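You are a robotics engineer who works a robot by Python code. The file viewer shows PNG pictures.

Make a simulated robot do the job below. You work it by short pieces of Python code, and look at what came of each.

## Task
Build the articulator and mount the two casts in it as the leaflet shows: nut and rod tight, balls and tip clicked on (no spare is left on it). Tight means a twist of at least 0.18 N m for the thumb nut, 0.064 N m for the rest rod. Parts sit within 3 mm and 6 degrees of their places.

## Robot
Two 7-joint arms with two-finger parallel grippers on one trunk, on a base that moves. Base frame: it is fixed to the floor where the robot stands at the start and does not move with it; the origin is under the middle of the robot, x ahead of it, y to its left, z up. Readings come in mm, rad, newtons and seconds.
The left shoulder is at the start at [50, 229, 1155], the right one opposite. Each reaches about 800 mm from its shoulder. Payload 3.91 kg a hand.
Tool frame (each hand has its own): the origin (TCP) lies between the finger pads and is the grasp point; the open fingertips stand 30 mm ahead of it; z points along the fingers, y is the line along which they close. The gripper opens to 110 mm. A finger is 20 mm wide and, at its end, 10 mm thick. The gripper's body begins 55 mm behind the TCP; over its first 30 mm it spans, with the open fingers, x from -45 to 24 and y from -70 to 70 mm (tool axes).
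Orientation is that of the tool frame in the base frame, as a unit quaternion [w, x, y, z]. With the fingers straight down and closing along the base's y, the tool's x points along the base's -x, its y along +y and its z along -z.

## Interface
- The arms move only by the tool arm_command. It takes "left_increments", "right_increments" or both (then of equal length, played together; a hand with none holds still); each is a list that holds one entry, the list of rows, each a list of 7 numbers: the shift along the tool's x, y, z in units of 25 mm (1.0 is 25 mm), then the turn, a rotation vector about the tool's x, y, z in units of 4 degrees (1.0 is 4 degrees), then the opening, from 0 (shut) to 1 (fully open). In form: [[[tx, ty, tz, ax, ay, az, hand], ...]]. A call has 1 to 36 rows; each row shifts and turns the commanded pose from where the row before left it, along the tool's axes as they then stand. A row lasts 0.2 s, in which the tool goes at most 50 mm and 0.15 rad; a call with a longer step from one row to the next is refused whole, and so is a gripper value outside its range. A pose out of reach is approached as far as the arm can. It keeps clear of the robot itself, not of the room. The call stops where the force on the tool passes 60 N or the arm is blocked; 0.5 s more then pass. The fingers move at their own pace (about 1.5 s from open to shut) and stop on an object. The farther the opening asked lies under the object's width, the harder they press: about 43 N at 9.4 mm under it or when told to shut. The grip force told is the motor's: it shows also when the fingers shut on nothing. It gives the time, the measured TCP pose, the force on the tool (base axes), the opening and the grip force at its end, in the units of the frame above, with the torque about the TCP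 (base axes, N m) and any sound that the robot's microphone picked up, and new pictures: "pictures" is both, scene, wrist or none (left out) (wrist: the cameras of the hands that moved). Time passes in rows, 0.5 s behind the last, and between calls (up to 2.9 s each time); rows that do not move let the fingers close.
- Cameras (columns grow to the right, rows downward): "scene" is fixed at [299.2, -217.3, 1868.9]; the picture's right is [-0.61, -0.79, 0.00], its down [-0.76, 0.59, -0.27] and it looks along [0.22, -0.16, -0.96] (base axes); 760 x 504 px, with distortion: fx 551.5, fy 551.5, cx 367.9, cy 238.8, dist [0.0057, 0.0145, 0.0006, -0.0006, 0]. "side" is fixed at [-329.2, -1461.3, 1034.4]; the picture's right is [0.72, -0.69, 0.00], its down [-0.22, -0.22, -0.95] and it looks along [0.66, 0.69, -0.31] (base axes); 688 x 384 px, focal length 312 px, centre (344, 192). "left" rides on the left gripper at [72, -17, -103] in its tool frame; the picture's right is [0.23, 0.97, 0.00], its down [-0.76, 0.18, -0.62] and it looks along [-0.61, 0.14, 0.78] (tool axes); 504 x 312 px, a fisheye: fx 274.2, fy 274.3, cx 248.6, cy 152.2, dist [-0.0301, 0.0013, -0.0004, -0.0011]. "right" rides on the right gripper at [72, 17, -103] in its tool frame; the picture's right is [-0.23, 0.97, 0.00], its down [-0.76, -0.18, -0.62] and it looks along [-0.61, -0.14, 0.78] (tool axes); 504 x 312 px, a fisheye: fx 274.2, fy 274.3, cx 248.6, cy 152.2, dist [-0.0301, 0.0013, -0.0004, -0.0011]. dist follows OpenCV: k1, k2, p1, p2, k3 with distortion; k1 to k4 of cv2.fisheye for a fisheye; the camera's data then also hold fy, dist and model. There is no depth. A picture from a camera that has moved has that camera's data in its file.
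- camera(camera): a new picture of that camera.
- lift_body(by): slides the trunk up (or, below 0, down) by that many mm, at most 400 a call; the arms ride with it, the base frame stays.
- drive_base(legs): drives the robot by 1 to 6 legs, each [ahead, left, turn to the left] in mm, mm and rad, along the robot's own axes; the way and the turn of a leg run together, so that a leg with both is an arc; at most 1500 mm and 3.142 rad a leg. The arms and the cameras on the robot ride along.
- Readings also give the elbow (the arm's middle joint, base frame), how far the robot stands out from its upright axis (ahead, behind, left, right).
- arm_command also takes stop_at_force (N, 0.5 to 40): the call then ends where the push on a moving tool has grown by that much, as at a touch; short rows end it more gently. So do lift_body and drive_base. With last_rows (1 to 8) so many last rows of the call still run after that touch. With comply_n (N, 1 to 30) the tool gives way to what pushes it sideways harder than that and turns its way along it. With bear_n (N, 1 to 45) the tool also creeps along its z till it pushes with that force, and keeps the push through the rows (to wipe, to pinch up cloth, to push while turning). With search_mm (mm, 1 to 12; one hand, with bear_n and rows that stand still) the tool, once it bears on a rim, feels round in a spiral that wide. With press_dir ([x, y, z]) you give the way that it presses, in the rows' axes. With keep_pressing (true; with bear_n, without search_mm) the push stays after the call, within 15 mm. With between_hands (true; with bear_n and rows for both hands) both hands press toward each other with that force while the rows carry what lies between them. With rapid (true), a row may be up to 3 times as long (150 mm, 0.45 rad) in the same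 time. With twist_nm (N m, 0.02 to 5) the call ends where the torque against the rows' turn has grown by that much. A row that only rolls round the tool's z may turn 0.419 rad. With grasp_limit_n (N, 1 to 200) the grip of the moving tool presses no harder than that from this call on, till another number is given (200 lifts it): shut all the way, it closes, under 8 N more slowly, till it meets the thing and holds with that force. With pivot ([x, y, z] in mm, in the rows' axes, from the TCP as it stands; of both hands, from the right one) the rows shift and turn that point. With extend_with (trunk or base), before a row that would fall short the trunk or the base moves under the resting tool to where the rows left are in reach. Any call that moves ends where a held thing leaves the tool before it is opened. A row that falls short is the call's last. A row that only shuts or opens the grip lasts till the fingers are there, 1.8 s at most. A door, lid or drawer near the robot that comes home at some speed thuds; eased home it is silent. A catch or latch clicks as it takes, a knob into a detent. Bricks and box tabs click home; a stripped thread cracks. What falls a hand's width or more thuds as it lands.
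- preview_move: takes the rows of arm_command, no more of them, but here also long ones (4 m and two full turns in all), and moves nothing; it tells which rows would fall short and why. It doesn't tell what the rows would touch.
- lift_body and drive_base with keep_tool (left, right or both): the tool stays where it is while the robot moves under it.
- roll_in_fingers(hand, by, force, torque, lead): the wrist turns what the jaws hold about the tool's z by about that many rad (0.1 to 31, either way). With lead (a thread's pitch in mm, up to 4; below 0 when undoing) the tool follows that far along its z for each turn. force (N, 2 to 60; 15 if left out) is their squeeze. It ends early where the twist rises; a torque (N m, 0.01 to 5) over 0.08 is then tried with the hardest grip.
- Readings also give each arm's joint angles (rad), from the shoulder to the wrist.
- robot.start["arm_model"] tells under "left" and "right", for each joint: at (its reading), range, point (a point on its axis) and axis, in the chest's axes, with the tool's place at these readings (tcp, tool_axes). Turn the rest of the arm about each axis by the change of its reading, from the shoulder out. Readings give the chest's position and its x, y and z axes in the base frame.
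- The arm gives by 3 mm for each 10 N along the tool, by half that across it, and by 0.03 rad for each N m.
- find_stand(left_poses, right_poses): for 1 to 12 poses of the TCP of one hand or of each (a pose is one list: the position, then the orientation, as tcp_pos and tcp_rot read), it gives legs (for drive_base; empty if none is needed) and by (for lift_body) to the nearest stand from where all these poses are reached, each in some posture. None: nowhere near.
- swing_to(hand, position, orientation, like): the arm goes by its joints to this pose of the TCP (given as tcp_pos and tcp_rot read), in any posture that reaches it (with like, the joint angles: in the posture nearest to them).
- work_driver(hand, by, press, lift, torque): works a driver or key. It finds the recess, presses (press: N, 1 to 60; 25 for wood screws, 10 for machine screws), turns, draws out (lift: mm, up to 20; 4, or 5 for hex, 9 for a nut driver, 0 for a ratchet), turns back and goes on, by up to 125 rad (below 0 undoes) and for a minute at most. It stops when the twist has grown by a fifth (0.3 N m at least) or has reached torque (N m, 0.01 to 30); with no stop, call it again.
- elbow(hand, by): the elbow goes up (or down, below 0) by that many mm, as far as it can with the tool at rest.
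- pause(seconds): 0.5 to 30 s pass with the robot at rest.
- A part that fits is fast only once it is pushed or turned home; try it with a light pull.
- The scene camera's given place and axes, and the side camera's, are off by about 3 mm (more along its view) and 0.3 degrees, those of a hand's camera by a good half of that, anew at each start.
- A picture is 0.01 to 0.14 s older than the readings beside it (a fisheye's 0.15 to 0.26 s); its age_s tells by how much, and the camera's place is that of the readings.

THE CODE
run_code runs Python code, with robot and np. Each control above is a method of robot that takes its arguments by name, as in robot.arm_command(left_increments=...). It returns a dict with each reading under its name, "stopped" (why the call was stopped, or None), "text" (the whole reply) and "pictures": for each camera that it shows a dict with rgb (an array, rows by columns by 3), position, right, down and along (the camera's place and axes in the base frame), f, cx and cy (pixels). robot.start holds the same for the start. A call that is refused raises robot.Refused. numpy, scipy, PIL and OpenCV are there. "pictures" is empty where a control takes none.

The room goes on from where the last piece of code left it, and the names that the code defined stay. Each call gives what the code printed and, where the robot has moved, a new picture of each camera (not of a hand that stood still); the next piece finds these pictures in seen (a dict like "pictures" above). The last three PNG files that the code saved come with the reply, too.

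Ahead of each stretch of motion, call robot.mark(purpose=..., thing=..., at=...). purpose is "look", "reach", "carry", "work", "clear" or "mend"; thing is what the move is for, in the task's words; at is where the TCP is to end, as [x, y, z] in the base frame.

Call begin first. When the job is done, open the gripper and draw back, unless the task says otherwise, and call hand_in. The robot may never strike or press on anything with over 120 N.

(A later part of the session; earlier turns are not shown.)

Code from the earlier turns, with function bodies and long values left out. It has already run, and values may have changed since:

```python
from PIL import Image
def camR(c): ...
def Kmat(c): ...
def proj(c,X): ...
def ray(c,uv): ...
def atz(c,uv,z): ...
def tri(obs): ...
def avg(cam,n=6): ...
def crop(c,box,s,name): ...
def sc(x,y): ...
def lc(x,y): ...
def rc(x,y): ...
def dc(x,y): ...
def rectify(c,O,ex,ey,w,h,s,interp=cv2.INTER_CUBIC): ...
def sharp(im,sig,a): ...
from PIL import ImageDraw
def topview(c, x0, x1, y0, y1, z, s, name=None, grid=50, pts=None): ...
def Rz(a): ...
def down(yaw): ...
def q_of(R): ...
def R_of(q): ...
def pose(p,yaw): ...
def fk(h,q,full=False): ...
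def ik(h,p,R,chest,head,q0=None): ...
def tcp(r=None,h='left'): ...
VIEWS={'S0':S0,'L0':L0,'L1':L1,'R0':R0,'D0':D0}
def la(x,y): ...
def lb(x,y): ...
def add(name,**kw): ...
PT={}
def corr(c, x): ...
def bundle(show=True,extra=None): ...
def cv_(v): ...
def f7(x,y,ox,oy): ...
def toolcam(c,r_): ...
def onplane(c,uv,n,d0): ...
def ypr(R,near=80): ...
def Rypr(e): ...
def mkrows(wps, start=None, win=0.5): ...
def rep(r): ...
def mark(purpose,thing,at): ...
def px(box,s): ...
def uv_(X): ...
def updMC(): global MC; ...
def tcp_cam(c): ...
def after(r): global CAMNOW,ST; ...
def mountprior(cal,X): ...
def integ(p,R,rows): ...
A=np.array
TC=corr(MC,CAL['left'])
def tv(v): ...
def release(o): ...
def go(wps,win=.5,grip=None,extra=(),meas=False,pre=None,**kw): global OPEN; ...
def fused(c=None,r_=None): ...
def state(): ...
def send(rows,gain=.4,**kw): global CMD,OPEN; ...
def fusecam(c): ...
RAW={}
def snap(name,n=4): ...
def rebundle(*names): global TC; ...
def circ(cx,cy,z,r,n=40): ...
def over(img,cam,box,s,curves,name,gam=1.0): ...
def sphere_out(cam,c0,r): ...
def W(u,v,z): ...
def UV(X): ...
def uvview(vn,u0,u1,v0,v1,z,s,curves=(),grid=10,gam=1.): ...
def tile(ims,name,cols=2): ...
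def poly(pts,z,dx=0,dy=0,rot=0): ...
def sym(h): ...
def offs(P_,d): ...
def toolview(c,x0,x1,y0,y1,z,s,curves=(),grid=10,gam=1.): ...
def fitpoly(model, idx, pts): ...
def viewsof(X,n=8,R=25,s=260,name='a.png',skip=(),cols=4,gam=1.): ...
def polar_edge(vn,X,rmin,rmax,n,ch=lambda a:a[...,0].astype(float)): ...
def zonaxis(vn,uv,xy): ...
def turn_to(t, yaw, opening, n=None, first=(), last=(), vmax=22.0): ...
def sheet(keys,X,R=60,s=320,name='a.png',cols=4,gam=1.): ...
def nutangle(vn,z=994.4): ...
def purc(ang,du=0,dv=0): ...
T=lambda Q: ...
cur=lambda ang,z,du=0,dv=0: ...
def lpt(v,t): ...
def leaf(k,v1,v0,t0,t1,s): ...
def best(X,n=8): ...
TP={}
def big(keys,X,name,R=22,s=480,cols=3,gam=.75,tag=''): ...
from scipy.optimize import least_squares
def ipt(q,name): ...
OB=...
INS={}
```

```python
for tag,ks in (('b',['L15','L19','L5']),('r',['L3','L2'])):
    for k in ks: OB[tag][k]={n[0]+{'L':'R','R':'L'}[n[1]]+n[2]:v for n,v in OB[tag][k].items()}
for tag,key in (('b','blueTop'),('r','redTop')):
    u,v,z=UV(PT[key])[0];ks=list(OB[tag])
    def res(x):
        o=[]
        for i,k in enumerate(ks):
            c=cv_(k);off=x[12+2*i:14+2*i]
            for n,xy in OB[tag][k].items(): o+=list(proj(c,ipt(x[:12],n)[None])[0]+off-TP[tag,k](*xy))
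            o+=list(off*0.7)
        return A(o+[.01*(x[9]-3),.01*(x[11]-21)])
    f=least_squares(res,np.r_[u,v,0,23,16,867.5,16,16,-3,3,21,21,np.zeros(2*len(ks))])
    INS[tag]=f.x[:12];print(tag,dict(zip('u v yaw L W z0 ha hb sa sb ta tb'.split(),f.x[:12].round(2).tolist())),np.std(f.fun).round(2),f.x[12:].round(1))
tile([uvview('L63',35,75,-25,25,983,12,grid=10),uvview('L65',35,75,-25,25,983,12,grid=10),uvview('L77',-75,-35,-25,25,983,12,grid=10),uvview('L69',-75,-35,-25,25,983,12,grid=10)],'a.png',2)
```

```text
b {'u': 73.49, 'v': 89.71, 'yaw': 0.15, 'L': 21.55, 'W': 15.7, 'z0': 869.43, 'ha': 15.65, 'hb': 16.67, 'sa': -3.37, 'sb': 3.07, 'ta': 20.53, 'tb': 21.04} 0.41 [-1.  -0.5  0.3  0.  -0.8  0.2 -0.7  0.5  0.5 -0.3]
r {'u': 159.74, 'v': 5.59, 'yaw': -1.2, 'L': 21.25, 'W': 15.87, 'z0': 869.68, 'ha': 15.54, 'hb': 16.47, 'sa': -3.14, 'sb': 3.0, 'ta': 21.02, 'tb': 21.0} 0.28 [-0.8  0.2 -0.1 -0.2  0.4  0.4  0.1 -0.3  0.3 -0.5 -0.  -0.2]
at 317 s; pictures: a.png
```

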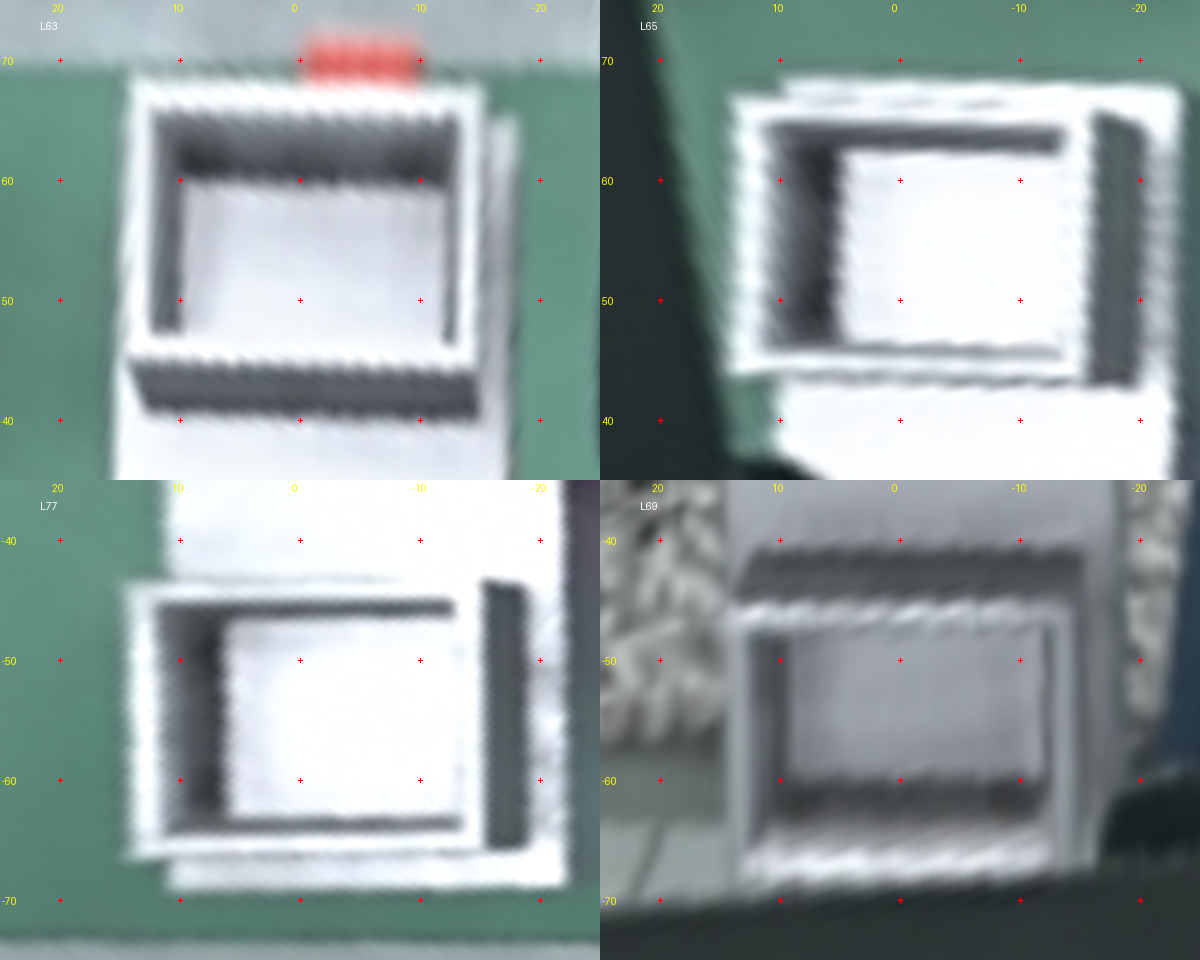

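```python
p,e=state()
t=W(159.7,5.6,905.8)
mark('reach','red insert',t)
r=go([(p+[0,0,22],45,70,30),(W(50,-95,1040),28,180),(W(150,-5,990),-6,200),(t+[0,0,42],-10.3,150),(t,-10.3,60)],pre=30,meas=True)
snap('L83');p,e=state();R_=Rypr(e)
def inscurves(q):
    o=[]
    for sd in 'LR': o.append(A([ipt(q,n) for n in ['a'+sd+'B','a'+sd+'S','a'+sd+'T','b'+sd+'T','b'+sd+'S','b'+sd+'B','a'+sd+'B']]))
    for n in ('aB','aS','aT','bT','bS'): o.append(A([ipt(q,n[0]+sd+n[1]) for sd in 'LR']))
    return o
def insq(x,y,yaw,z0): return [x,y,yaw,22,16,z0,16,16,-3.2,3.2,21,21]
over(RAW['L83'],TC,(200,60,300,160),9,[T(c_) for c_ in inscurves(insq(159.7,5.6,-1,868.5))],'a.png',gam=.7)
s=avg('scene');crop(s,(290,180,440,320),6,'b.png')
```

```text
t 321.3 stop None pos [ 671.6 -333.4  906.2] ypr [-1.033e+01 -1.100e-01  1.000e-02] F [-0.1, 0.1, 0.0] T [-0.02, 0.0, 0.01] open 30.8 grip 0.1 q [ 1.55  0.68 -1.68  1.2  -1.55  1.45 -2.53]
   >> ["left joints allow a turn about the tool's z of: [0.349, -5.411]"]
   by cam [ 672.02 -333.82  905.63] [-10.46  -0.16   0.03]
   meas-cmd [ 0.93 -2.32  0.03] [-0.15 -0.02  0.  ]
at 321 s; pictures: scene, left, side, a.png, b.png
```

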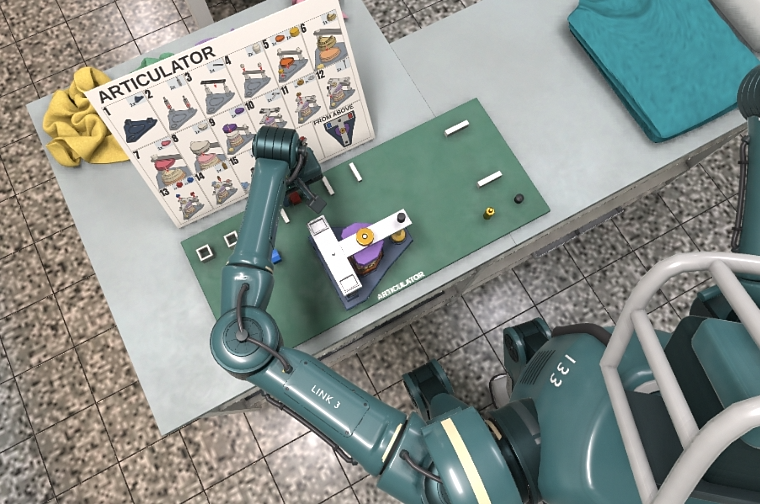

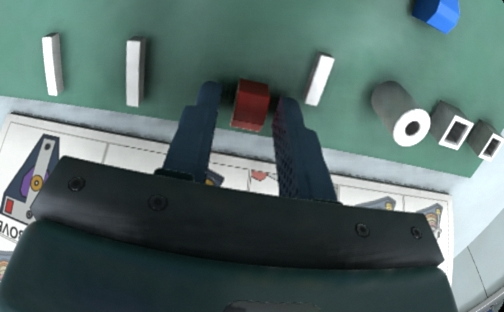

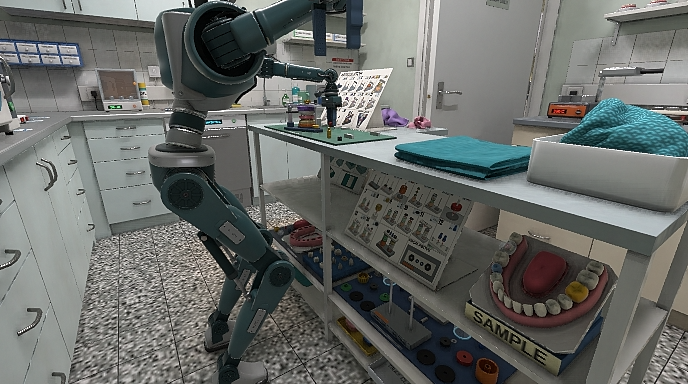

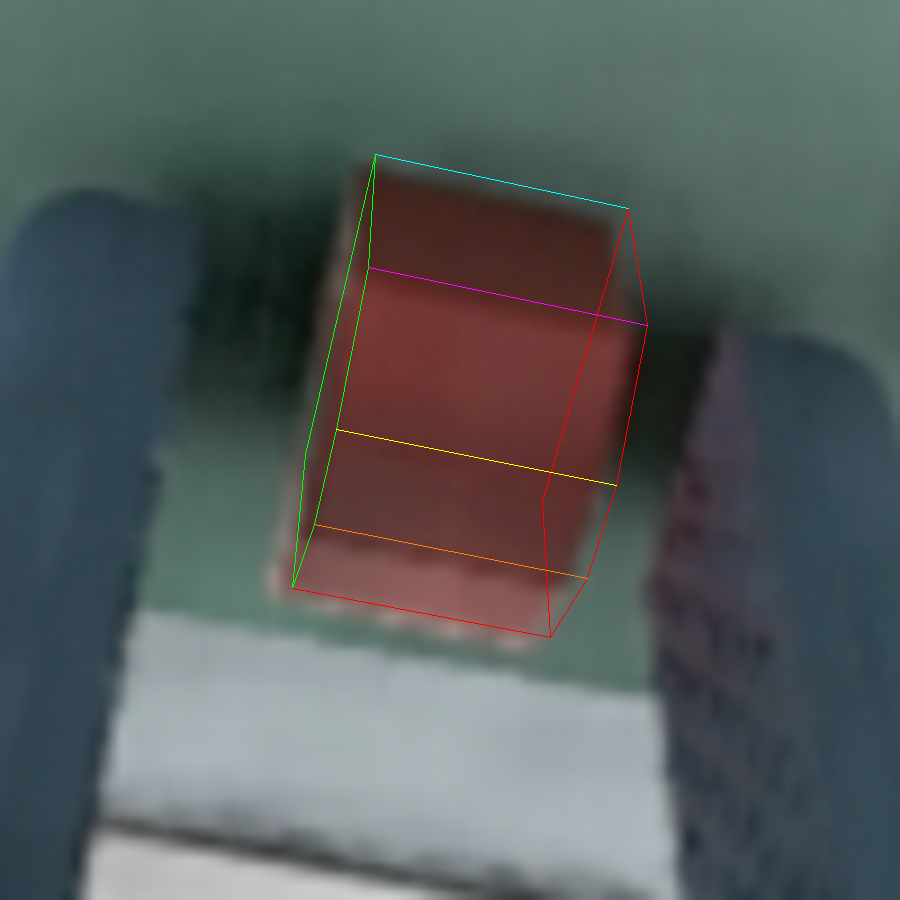

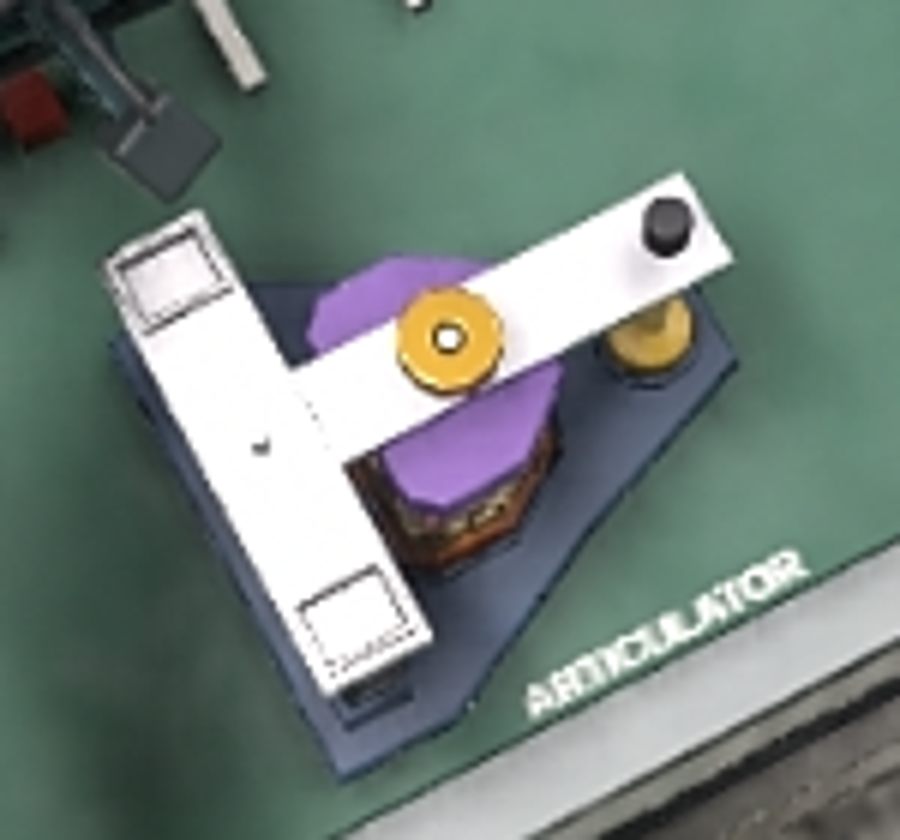

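```python
r=send([release(0)],grasp_limit_n=25)
snap('L84');assert 13<r['left_opening']<18
p,e=state();ZI=p[2]-867.3
t=W(55.6,-1.0,984+4+ZI)
mark('carry','red insert',[t[0],t[1],978.6+ZI])
r=go([(p+[0,0,30],-10,80),(W(140,3,1000),25,150),(W(105,0,1036),60,130),(t+[0,0,8],80.3,110),(t,80.3,40)],meas=True)
snap('L85');p,e=state();R_=Rypr(e)
crop(RAW['L85'],(200,50,300,150),9,'b.png')
```

```text
t 322.6 stop None pos [ 671.7 -333.5  906.1] ypr [-1.033e+01 -1.100e-01  1.000e-02] F [0.5, -0.4, 0.2] T [-0.02, 0.0, 0.02] open 15.0 grip 25.9 q [ 1.54  0.68 -1.68  1.2  -1.55  1.45 -2.53]
   >> ['left_mean force: [0.02, 0.0, -0.24]', "left joints allow a turn about the tool's z of: [0.349, -5.411]"]
   by cam [ 672.08 -333.92  905.59] [-10.46  -0.17   0.03]
   meas-cmd [ 0.62 -1.49 -0.01] [-0.09 -0.02 -0.  ]
t 326.3 stop None pos [ 565.8 -320.8 1025.8] ypr [80.34  0.15 -0.18] F [0.2, -0.1, 0.4] T [0.03, -0.02, -0.01] open 14.9 grip 25.3 q [ 1.8   0.93 -1.63  1.74 -1.42  1.66 -0.65]
   >> ["left joints allow a turn about the tool's z of: [2.269, -3.665]"]
   by cam [ 566.05 -320.35 1025.44] [80.38  0.15 -0.19]
   meas-cmd [-0.6   0.52 -0.89] [ 0.02  0.15 -0.2 ]
at 326 s; pictures: scene, left, side, b.png
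```

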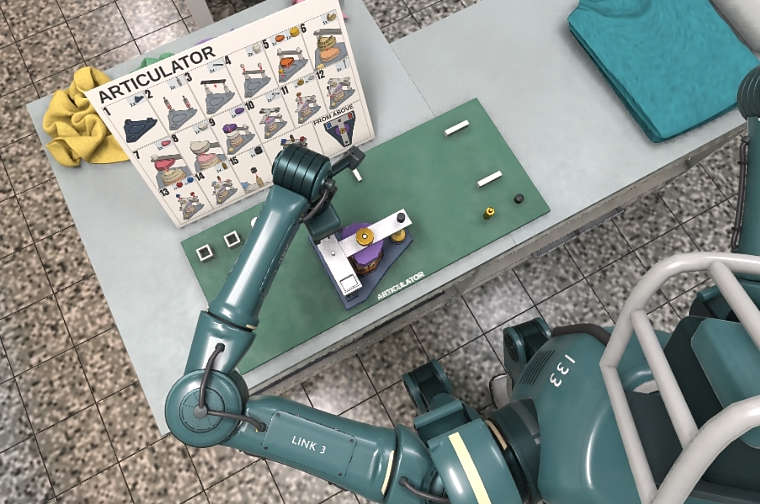

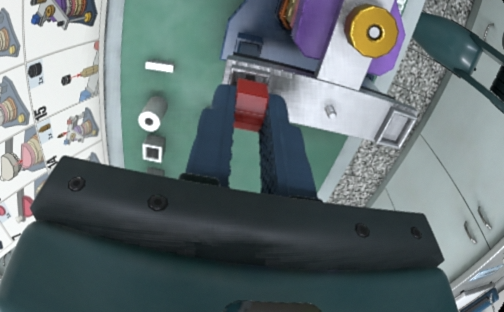

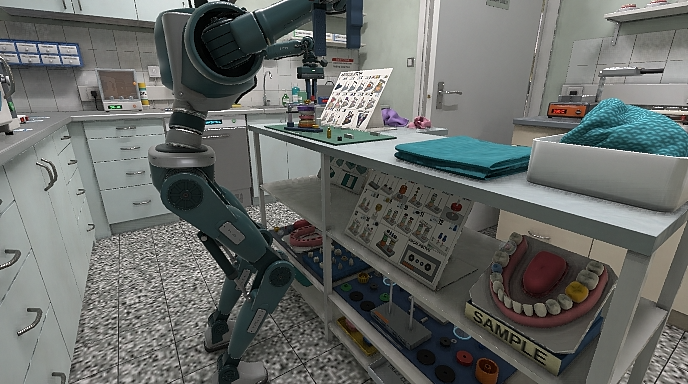

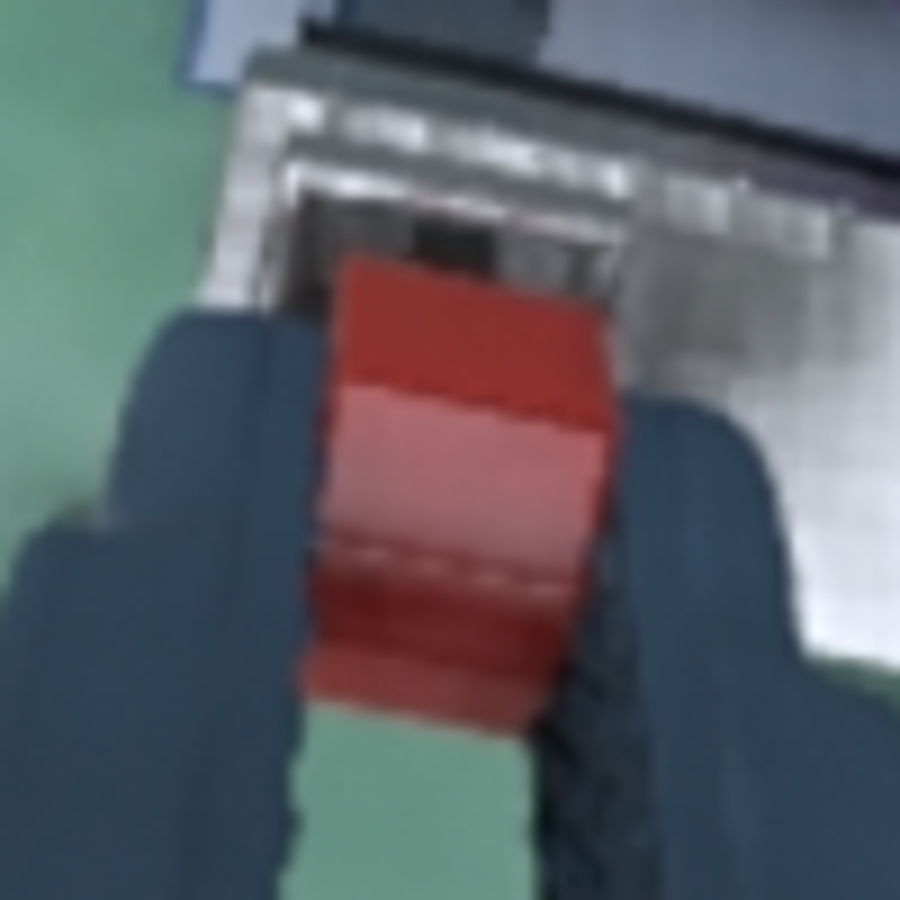

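```python
P=px((200,50),9);p,e=state()
print('ZI',ZI)
for zb in (ZI,ZI-1.2):
    print('insert bottom',atz(TC,A([P(345,255),P(604,310)]),zb).round(1).tolist(),'shoulders',atz(TC,A([P(335,383),P(615,432),P(303,697),P(528,737)]),zb-16).round(1).tolist())
for z in (983,984,985): print(z,'rim outer',atz(TC,A([P(287,160),P(626,222)]),p[2]-z).round(1).tolist(),'inner',atz(TC,A([P(300,195),P(612,250)]),p[2]-z).round(1).tolist())
print('head corner',atz(TC,A([P(246,82)]),p[2]-978.6).round(1))
uvview('L85',-75,75,-25,25,983.6,7,grid=10).rotate(90,expand=True).save('a.png')
uvview('L85',-75,75,-25,25,978.6,7,grid=10).rotate(90,expand=True).save('b.png')
```

```text
ZI 38.294628316203216
insert bottom [[11.0, -8.1, 38.3], [11.0, 8.4, 38.3]] shoulders [[10.0, -7.9, 22.3], [10.6, 8.3, 22.3], [-11.4, -5.4, 22.3], [-11.1, 8.7, 22.3]]
insert bottom [[11.5, -8.2, 37.1], [11.5, 8.2, 37.1]] shoulders [[10.6, -8.0, 21.1], [11.1, 8.1, 21.1], [-10.6, -5.5, 21.1], [-10.3, 8.4, 21.1]]
983 rim outer [[14.9, -12.8, 42.4], [15.6, 8.9, 42.4]] inner [[12.7, -11.5, 42.4], [13.5, 8.6, 42.4]]
984 rim outer [[15.3, -12.8, 41.4], [16.0, 8.7, 41.4]] inner [[13.1, -11.5, 41.4], [13.9, 8.4, 41.4]]
985 rim outer [[15.7, -12.8, 40.4], [16.3, 8.6, 40.4]] inner [[13.5, -11.6, 40.4], [14.3, 8.2, 40.4]]
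head corner [[ 17.9 -16.3  46.8]]
at 326 s; pictures: a.png, b.png
```

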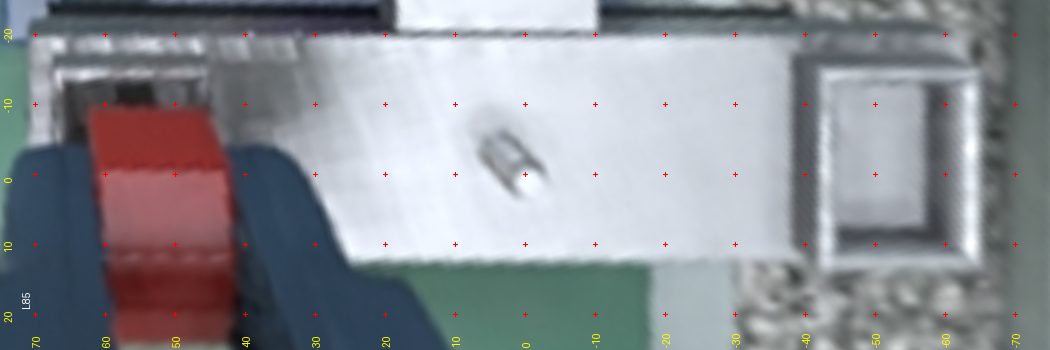

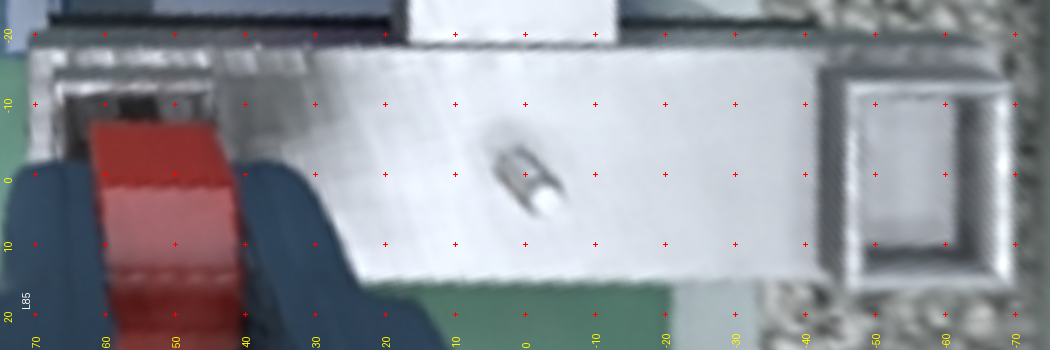

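```python
t=p+tv([1.1,-1.8,0])
r=go([(np.r_[t[:2],1024.5],80.6,8),(np.r_[t[:2],1014.5],80.6,8)],meas=True,stop_at_force=3.5,win=.3)
snap('L86');p,e=state();R_=Rypr(e);print('bottom at',p[2]-ZI)
crop(RAW['L86'],(200,50,300,150),9,'b.png')
```

```text
t 328.5 stop None pos [ 568.4 -321.3 1015.1] ypr [ 8.034e+01  6.000e-02 -2.500e-01] F [0.4, -0.3, 0.2] T [0.03, 0.0, -0.03] open 14.9 grip 25.3 q [ 1.78  0.92 -1.64  1.74 -1.43  1.65 -0.66]
   >> ["left joints allow a turn about the tool's z of: [2.269, -3.665]"]
   by cam [ 567.85 -320.55 1015.27] [ 8.038e+01  5.000e-02 -1.700e-01]
   meas-cmd [-0.13  1.48  0.24] [-0.2   0.14 -0.29]
bottom at 976.9718204444716
at 329 s; pictures: scene, left, side, b.png
```

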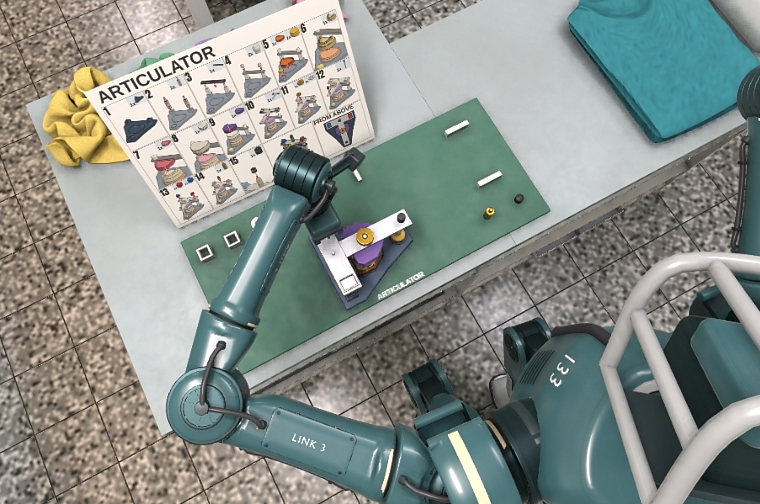

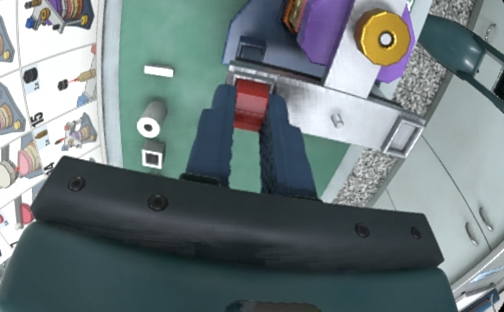

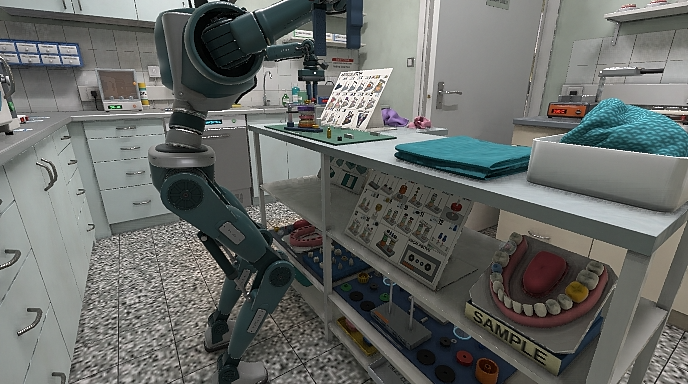

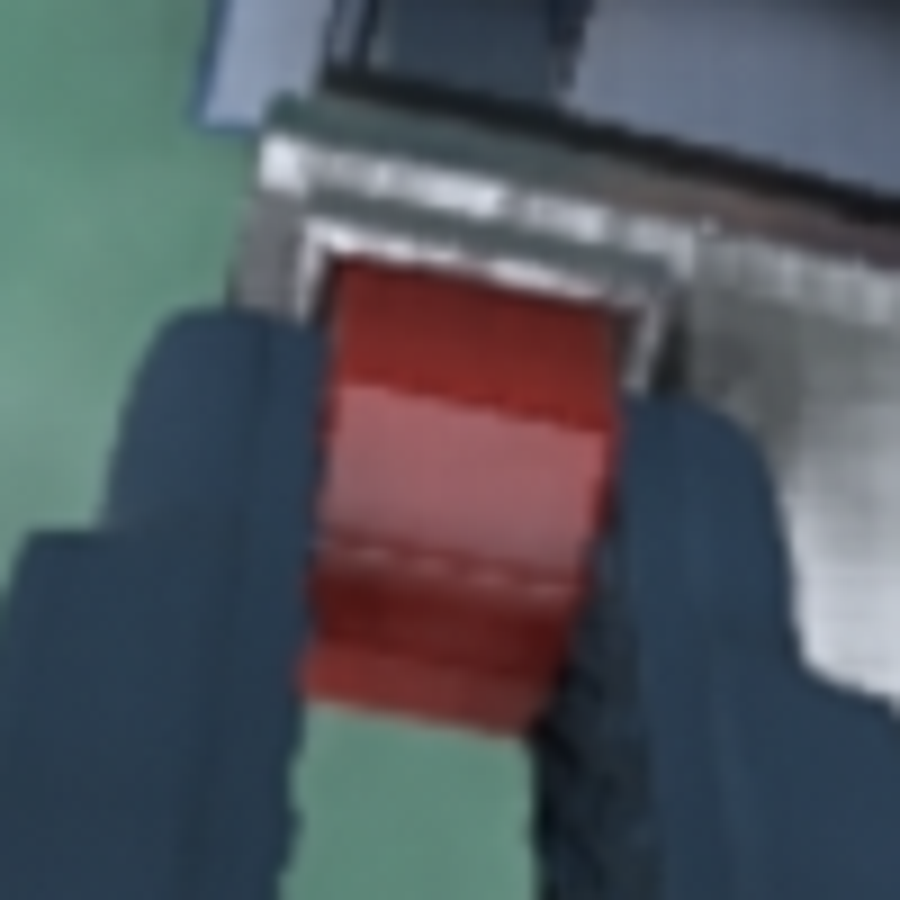

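```python
r=send([[0,0,0.9/25,0,0,0,0]]*5,stop_at_force=3)
snap('L87');p,e=state();R_=Rypr(e);print('bottom at',p[2]-ZI)
tile([crop(RAW[k],(215,50,290,140),9,'c.png') for k in ('L86','L87')],'b.png')
```

```text
t 329.9 stop stopped in row 4 (left hand): the force on the tool changed by as much as was asked; the commanded pose now lies on the row's line, as far along as the tool got pos [ 568.5 -321.5 1015.2] ypr [ 8.034e+01  6.000e-02 -2.500e-01] F [-0.5, -0.7, 1.1] T [0.01, 0.0, 0.0] open 14.9 grip 25.8 q [ 1.82  0.92 -1.68  1.73 -1.41  1.63 -0.66]
   >> ["left joints allow a turn about the tool's z of: [2.269, -3.665]", "stopped in row 4 (left hand): the force on the tool changed by as much as was asked; the commanded pose now lies on the row's line, as far along as the tool got"]
   by cam [ 567.71 -320.99 1014.91] [80.31  0.1  -0.2 ]
bottom at 976.6150933950296
at 330 s; pictures: scene, side, c.png, b.png
```

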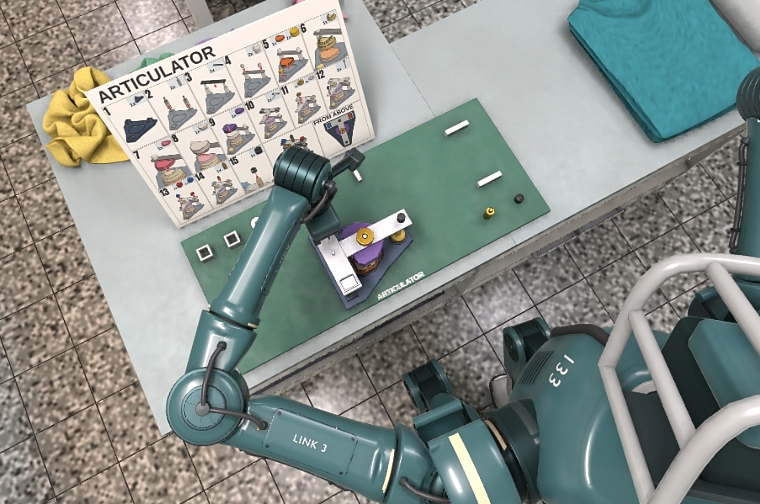

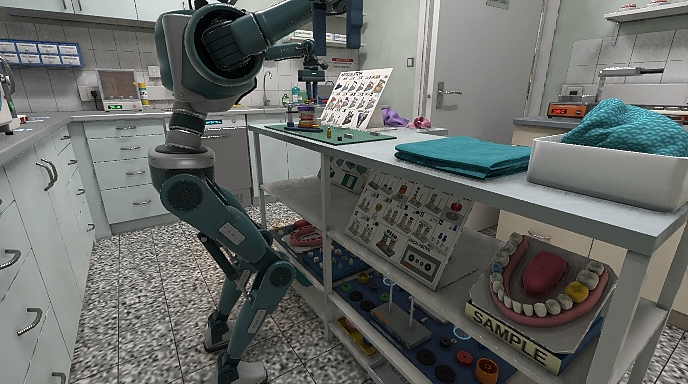

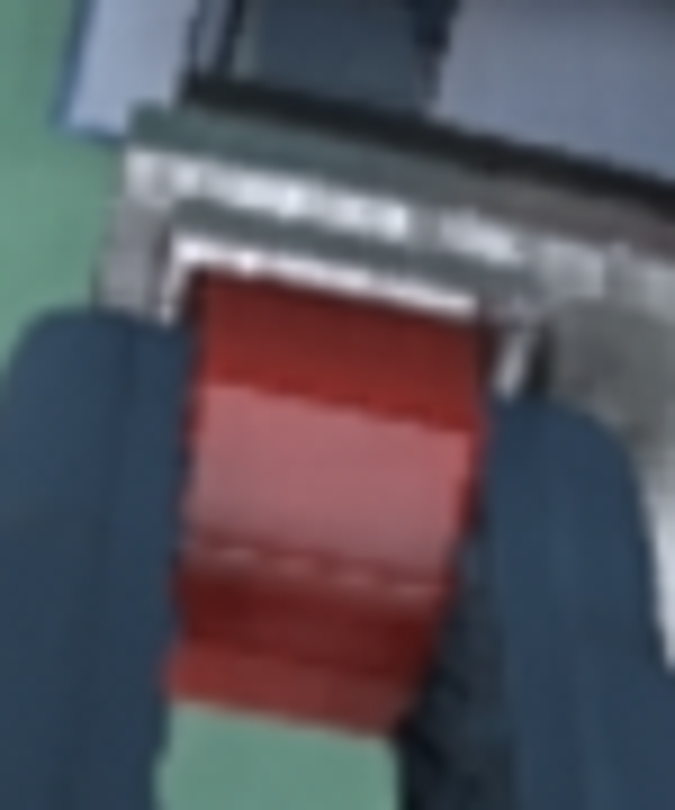

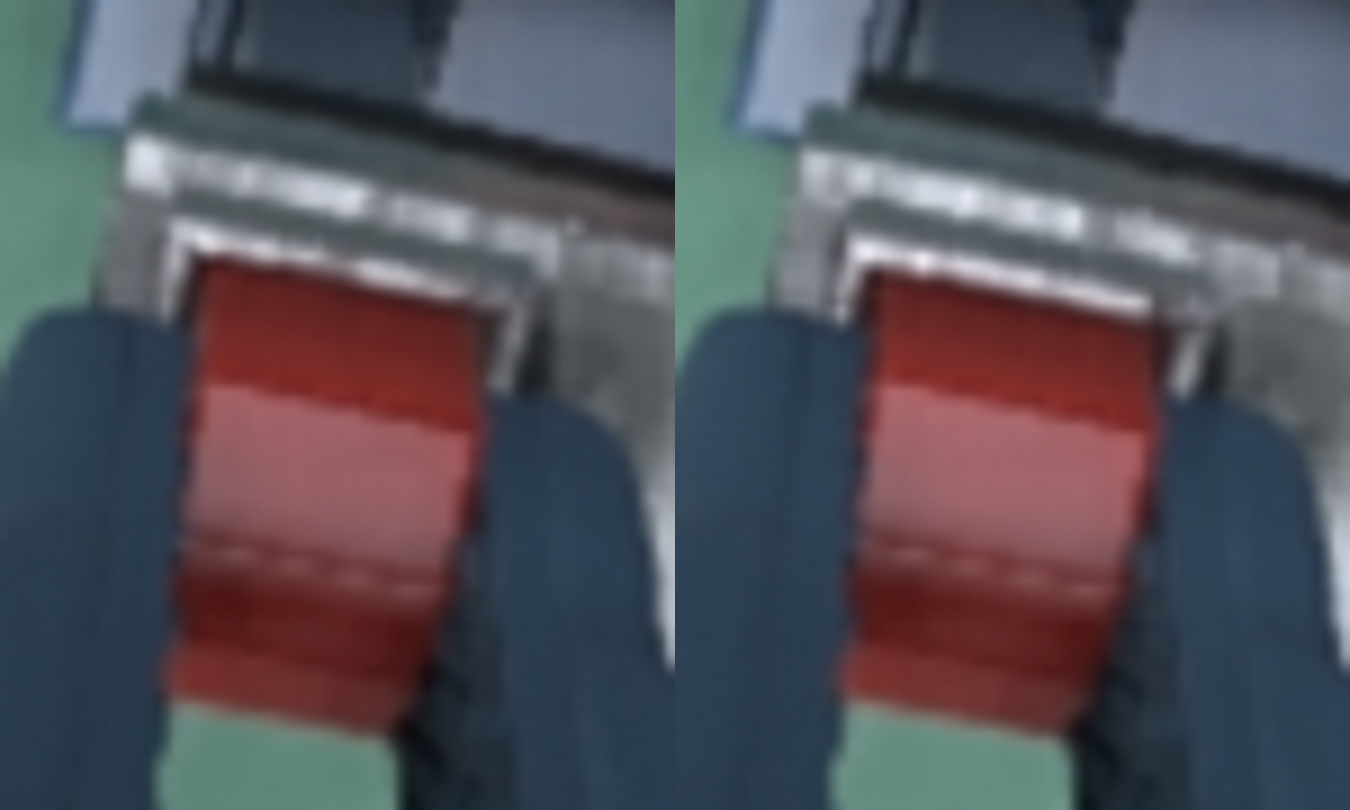

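```python
p,e=state()
t=W(73.5,89.7,905.6)
mark('reach','blue insert',t)
r=go([(p+[0,0,20],80.5,70,27),(W(64,35,1036),80.7,150,36),(W(74,86,1000),80.8,170),(t+[0,0,40],80.8,160),(t,80.8,60)],pre=27,meas=True)
snap('L88');p,e=state();R_=Rypr(e)
over(RAW['L88'],TC,(200,60,300,160),9,[T(c_) for c_ in inscurves(insq(73.5,89.7,0,868.5))],'a.png',gam=.7)
```

```text
t 333.3 stop None pos [ 599.3 -234.7  904.7] ypr [ 8.092e+01 -5.000e-02  4.100e-01] F [0.4, 0.2, -0.7] T [0.04, -0.02, 0.02] open 36.0 grip 0.0 q [ 1.6   1.08 -1.73  1.64 -1.57  1.44 -0.9 ]
   >> ["left joints allow a turn about the tool's z of: [2.094, -3.84]"]
   by cam [ 598.96 -234.18  904.92] [80.89 -0.09  0.3 ]
   meas-cmd [-0.37  0.87 -0.68] [ 0.09 -0.09  0.3 ]
at 333 s; pictures: scene, left, side, a.png
```

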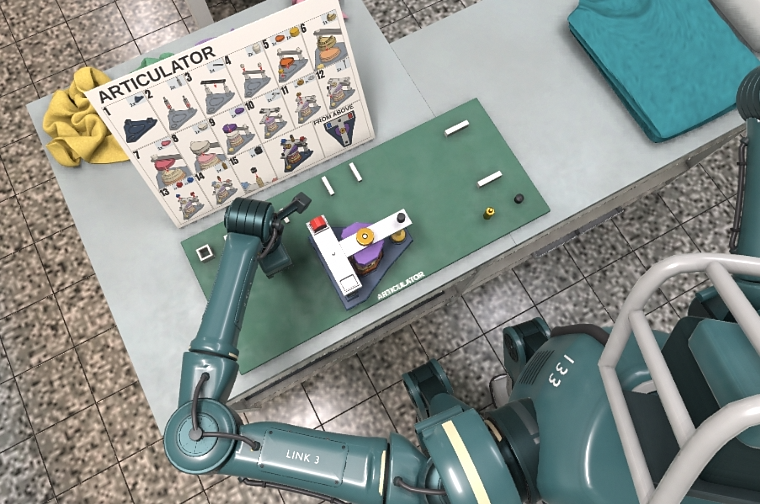

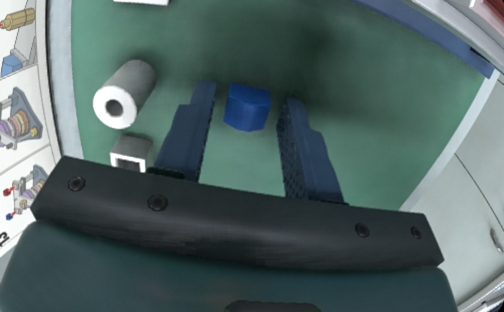

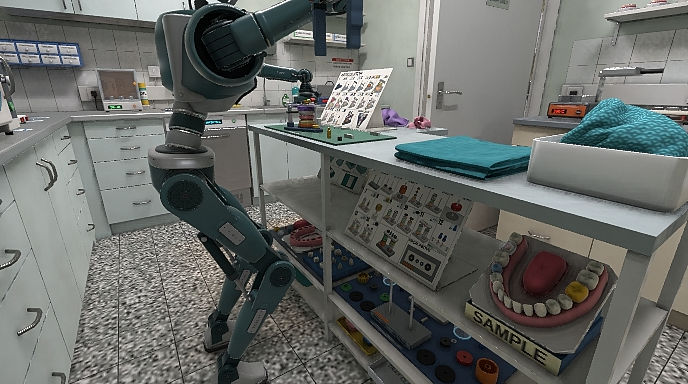

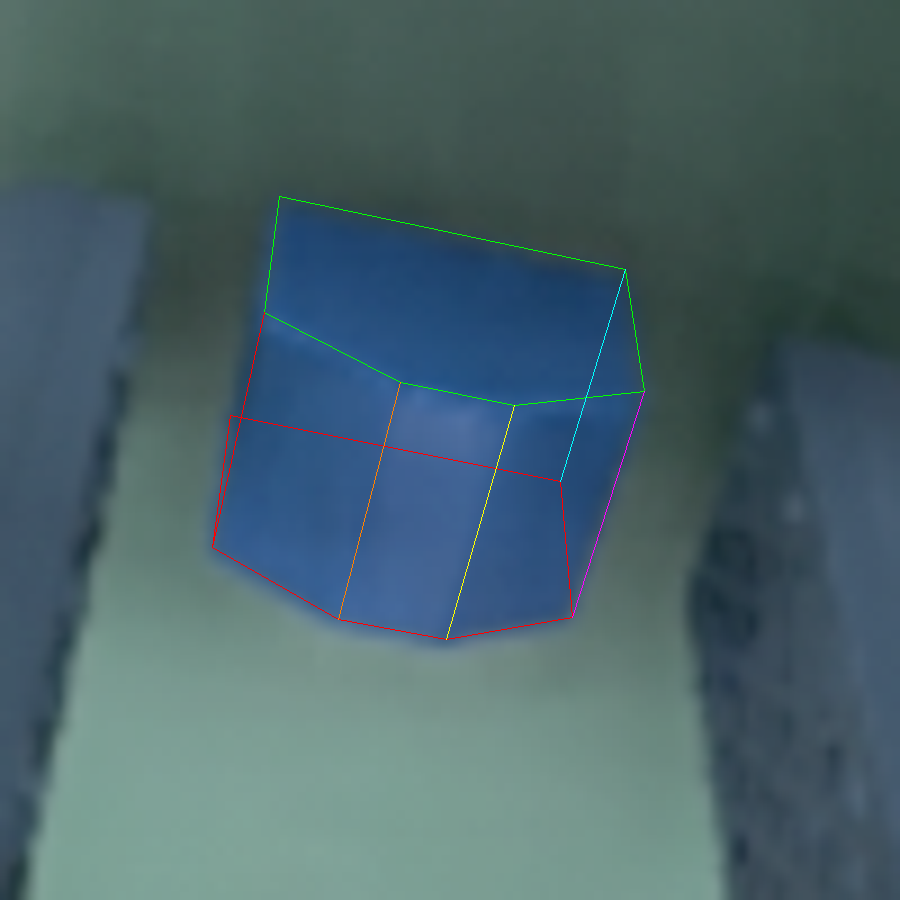

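```python
r=send([release(0)],grasp_limit_n=25)
snap('L89');assert 19<r['left_opening']<24
p,e=state();ZI=p[2]-867.8
t=W(-54.4,-1.1,983.5+4+ZI)
mark('carry','blue insert',[t[0],t[1],977.3+ZI])
r=go([(p+[0,0,35],80.8,90),(W(55,85,1005),60,150),(W(-15,45,1042),20,150),(t+[0,0,9],-9.3,110),(t,-9.3,40)],meas=True)
snap('L90');p,e=state();R_=Rypr(e)
crop(RAW['L90'],(200,50,300,150),9,'b.png')
```

```text
t 334.3 stop None pos [ 599.2 -234.7  904.6] ypr [ 8.092e+01 -5.000e-02  4.100e-01] F [-0.4, -0.2, -0.8] T [-0.05, -0.01, 0.01] open 20.8 grip 25.2 q [ 1.6   1.08 -1.73  1.64 -1.57  1.44 -0.9 ]
   >> ['left_mean force: [0.02, -0.18, 0.05]', "left joints allow a turn about the tool's z of: [2.094, -3.84]"]
   by cam [ 598.87 -234.18  904.83] [80.89 -0.1   0.31]
   meas-cmd [-0.31  0.53 -0.5 ] [ 0.05 -0.06  0.18]
t 338.0 stop None pos [ 459.1 -305.5 1025.4] ypr [-9.29  0.13  0.22] F [0.0, -0.8, -0.6] T [0.02, -0.03, 0.01] open 20.8 grip 24.2 q [ 1.79  1.12 -1.55  2.17 -1.36  1.7  -1.96]
   >> ["left joints allow a turn about the tool's z of: [1.047, -4.887]"]
   by cam [ 457.97 -305.57 1024.84] [-9.33  0.06  0.22]
   meas-cmd [-0.4  -1.45  0.2 ] [0.01 0.17 0.26]
at 338 s; pictures: scene, left, side, b.png
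```

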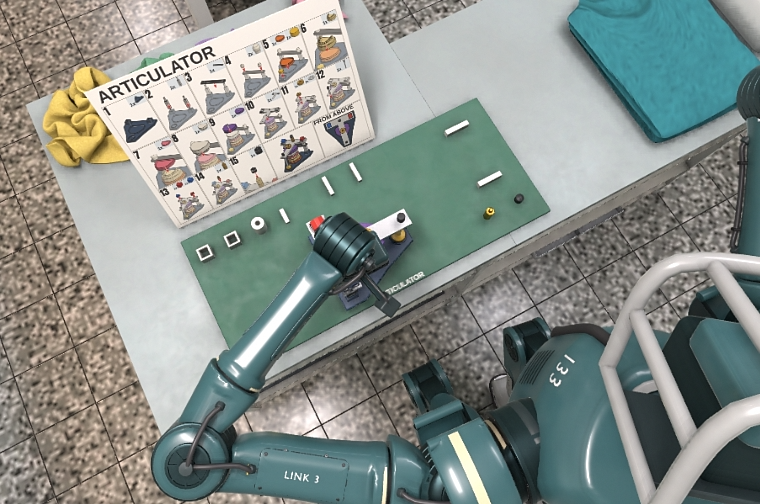

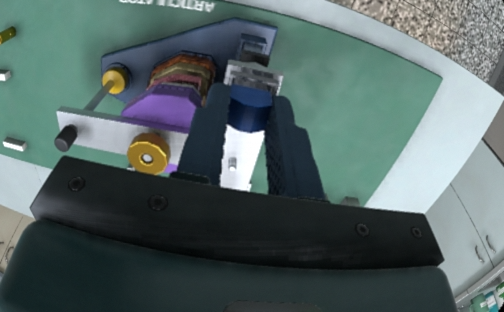

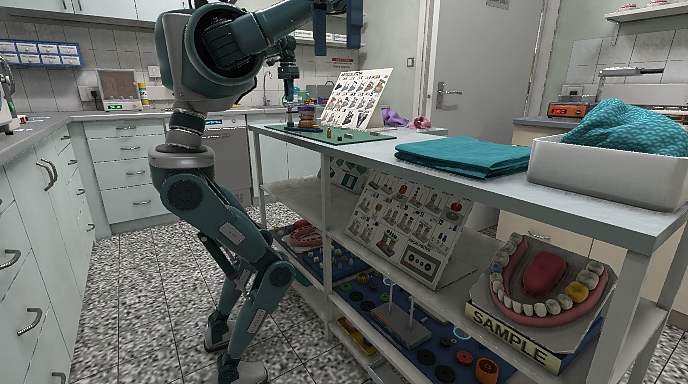

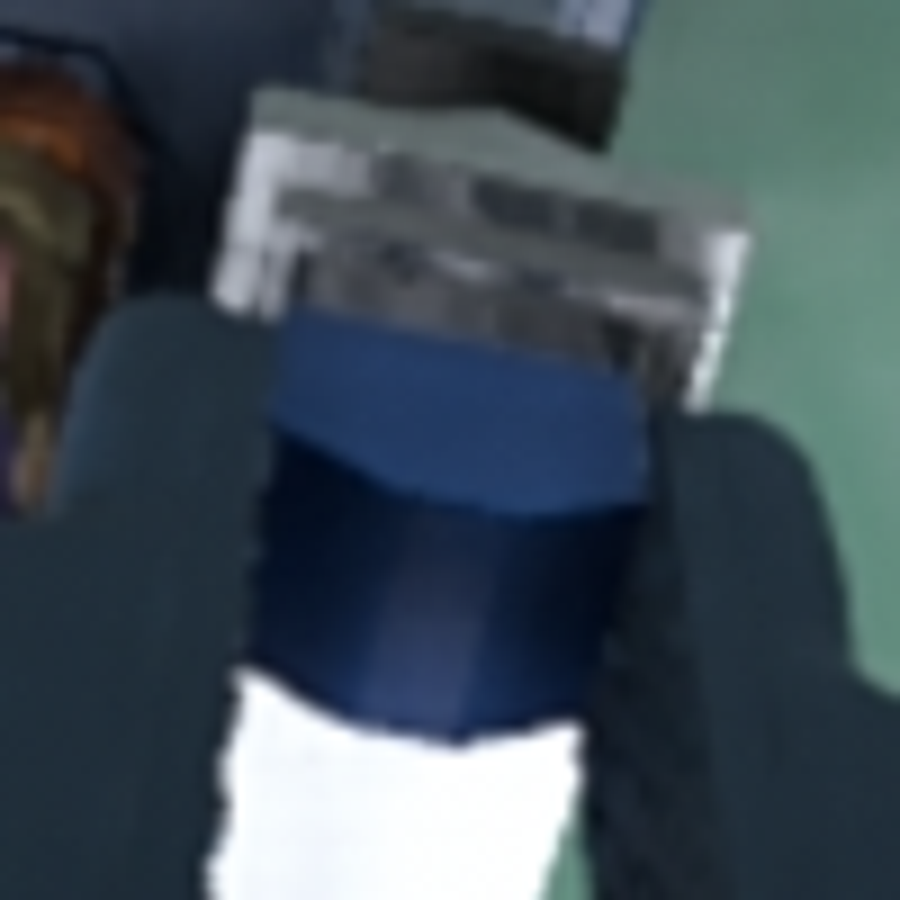

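```python
P=px((200,50),9);p,e=state()
print('ZI',ZI)
print('insert bottom',atz(TC,A([P(288,303),P(636,372)]),ZI).round(1).tolist(),'shoulder',atz(TC,A([P(272,418),P(648,500)]),ZI-16.5).round(1).tolist(),'ridge far',atz(TC,A([P(345,722),P(458,743)]),ZI-21.5).round(1).tolist())
for z in (982,983): print(z,'rim outer',atz(TC,A([P(270,218),P(708,305)]),p[2]-z).round(1).tolist(),'inner',atz(TC,A([P(298,252),P(682,330)]),p[2]-z).round(1).tolist())
for z in (977,978): print('head corners',atz(TC,A([P(249,128),P(752,230)]),p[2]-z).round(1).tolist())
def rect(x,y,a,b,z): return poly([(a,b),(a,-b),(-a,-b),(-a,b)],z,x,y)
x,y=0.7,1.4
over(RAW['L90'],TC,(215,55,295,115),12,[rect(x,y,11.2,14.2,p[2]-982.6),rect(x,y,9.2,12.2,p[2]-982.6),rect(0.3,0,8,11,ZI)],'a.png',gam=.8)
```

```text
ZI 37.02957715340608
insert bottom [[7.6, -10.9, 37.0], [7.8, 11.3, 37.0]] shoulder [[7.9, -11.0, 20.5], [7.6, 10.9, 20.5]] ridge far [[-8.0, -3.3, 15.5], [-8.0, 3.5, 15.5]]
982 rim outer [[10.6, -13.0, 42.8], [11.0, 15.7, 42.8]] inner [[8.6, -10.8, 42.8], [8.9, 14.5, 42.8]]
983 rim outer [[11.0, -13.1, 41.8], [11.5, 15.5, 41.8]] inner [[9.0, -10.9, 41.8], [9.3, 14.3, 41.8]]
head corners [[14.5, -15.5, 47.8], [15.0, 18.1, 47.8]]
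head corners [[14.8, -15.5, 46.8], [15.4, 17.8, 46.8]]
at 338 s; pictures: a.png
```

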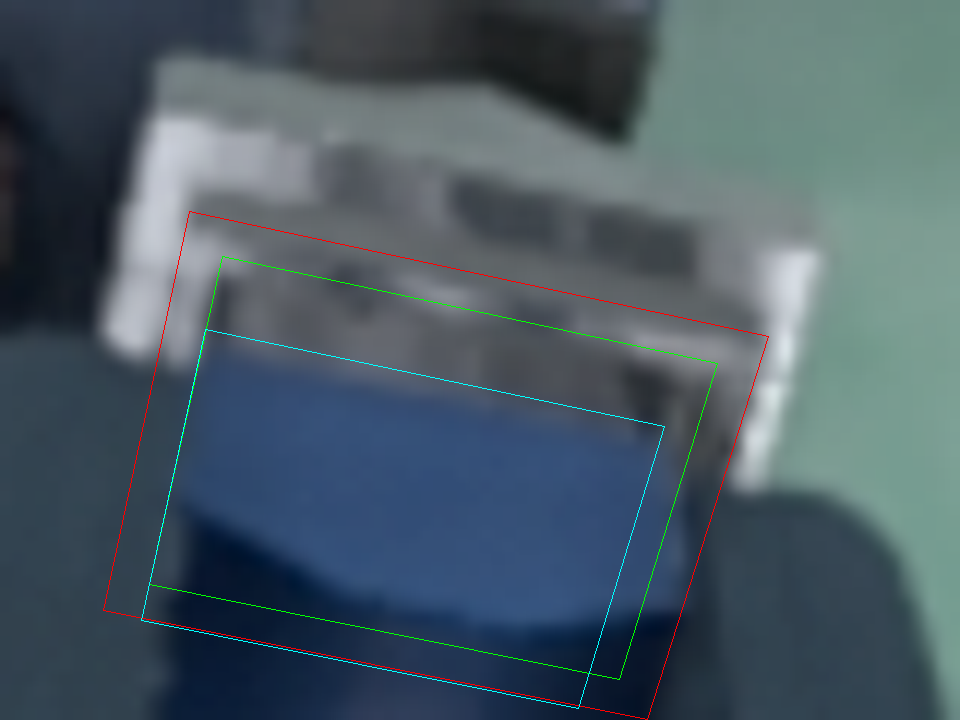

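```python
t=p+tv([0.0,1.25,0])
r=go([(np.r_[t[:2],1023.5],-9.6,8),(np.r_[t[:2],1011],-9.6,8)],meas=True,stop_at_force=3.5,win=.3)
snap('L91');p,e=state();R_=Rypr(e);print('bottom at',p[2]-ZI)
crop(RAW['L91'],(200,50,300,150),9,'b.png')
viewsof(PT['rodTop']-[0,0,18],n=12,R=30,s=330,name='c.png',cols=4,gam=.8)
```

```text
t 340.5 stop stopped in row 10 (left hand): the force on the tool changed by as much as was asked; the commanded pose now lies on the row's line, as far along as the tool got pos [ 459.3 -304.3 1014.7] ypr [-9.18  0.03  0.34] F [-0.6, 0.5, 0.7] T [0.0, -0.03, -0.02] open 20.8 grip 24.6 q [ 1.77  1.12 -1.56  2.18 -1.39  1.69 -1.96]
   >> ["left joints allow a turn about the tool's z of: [1.047, -4.887]", "stopped in row 10 (left hand): the force on the tool changed by as much as was asked; the commanded pose now lies on the row's line, as far along as the tool got"]
   by cam [ 458.56 -304.35 1014.42] [-9.18  0.09  0.26]
bottom at 977.3863642070237
at 341 s; pictures: scene, left, side, b.png, c.png
```

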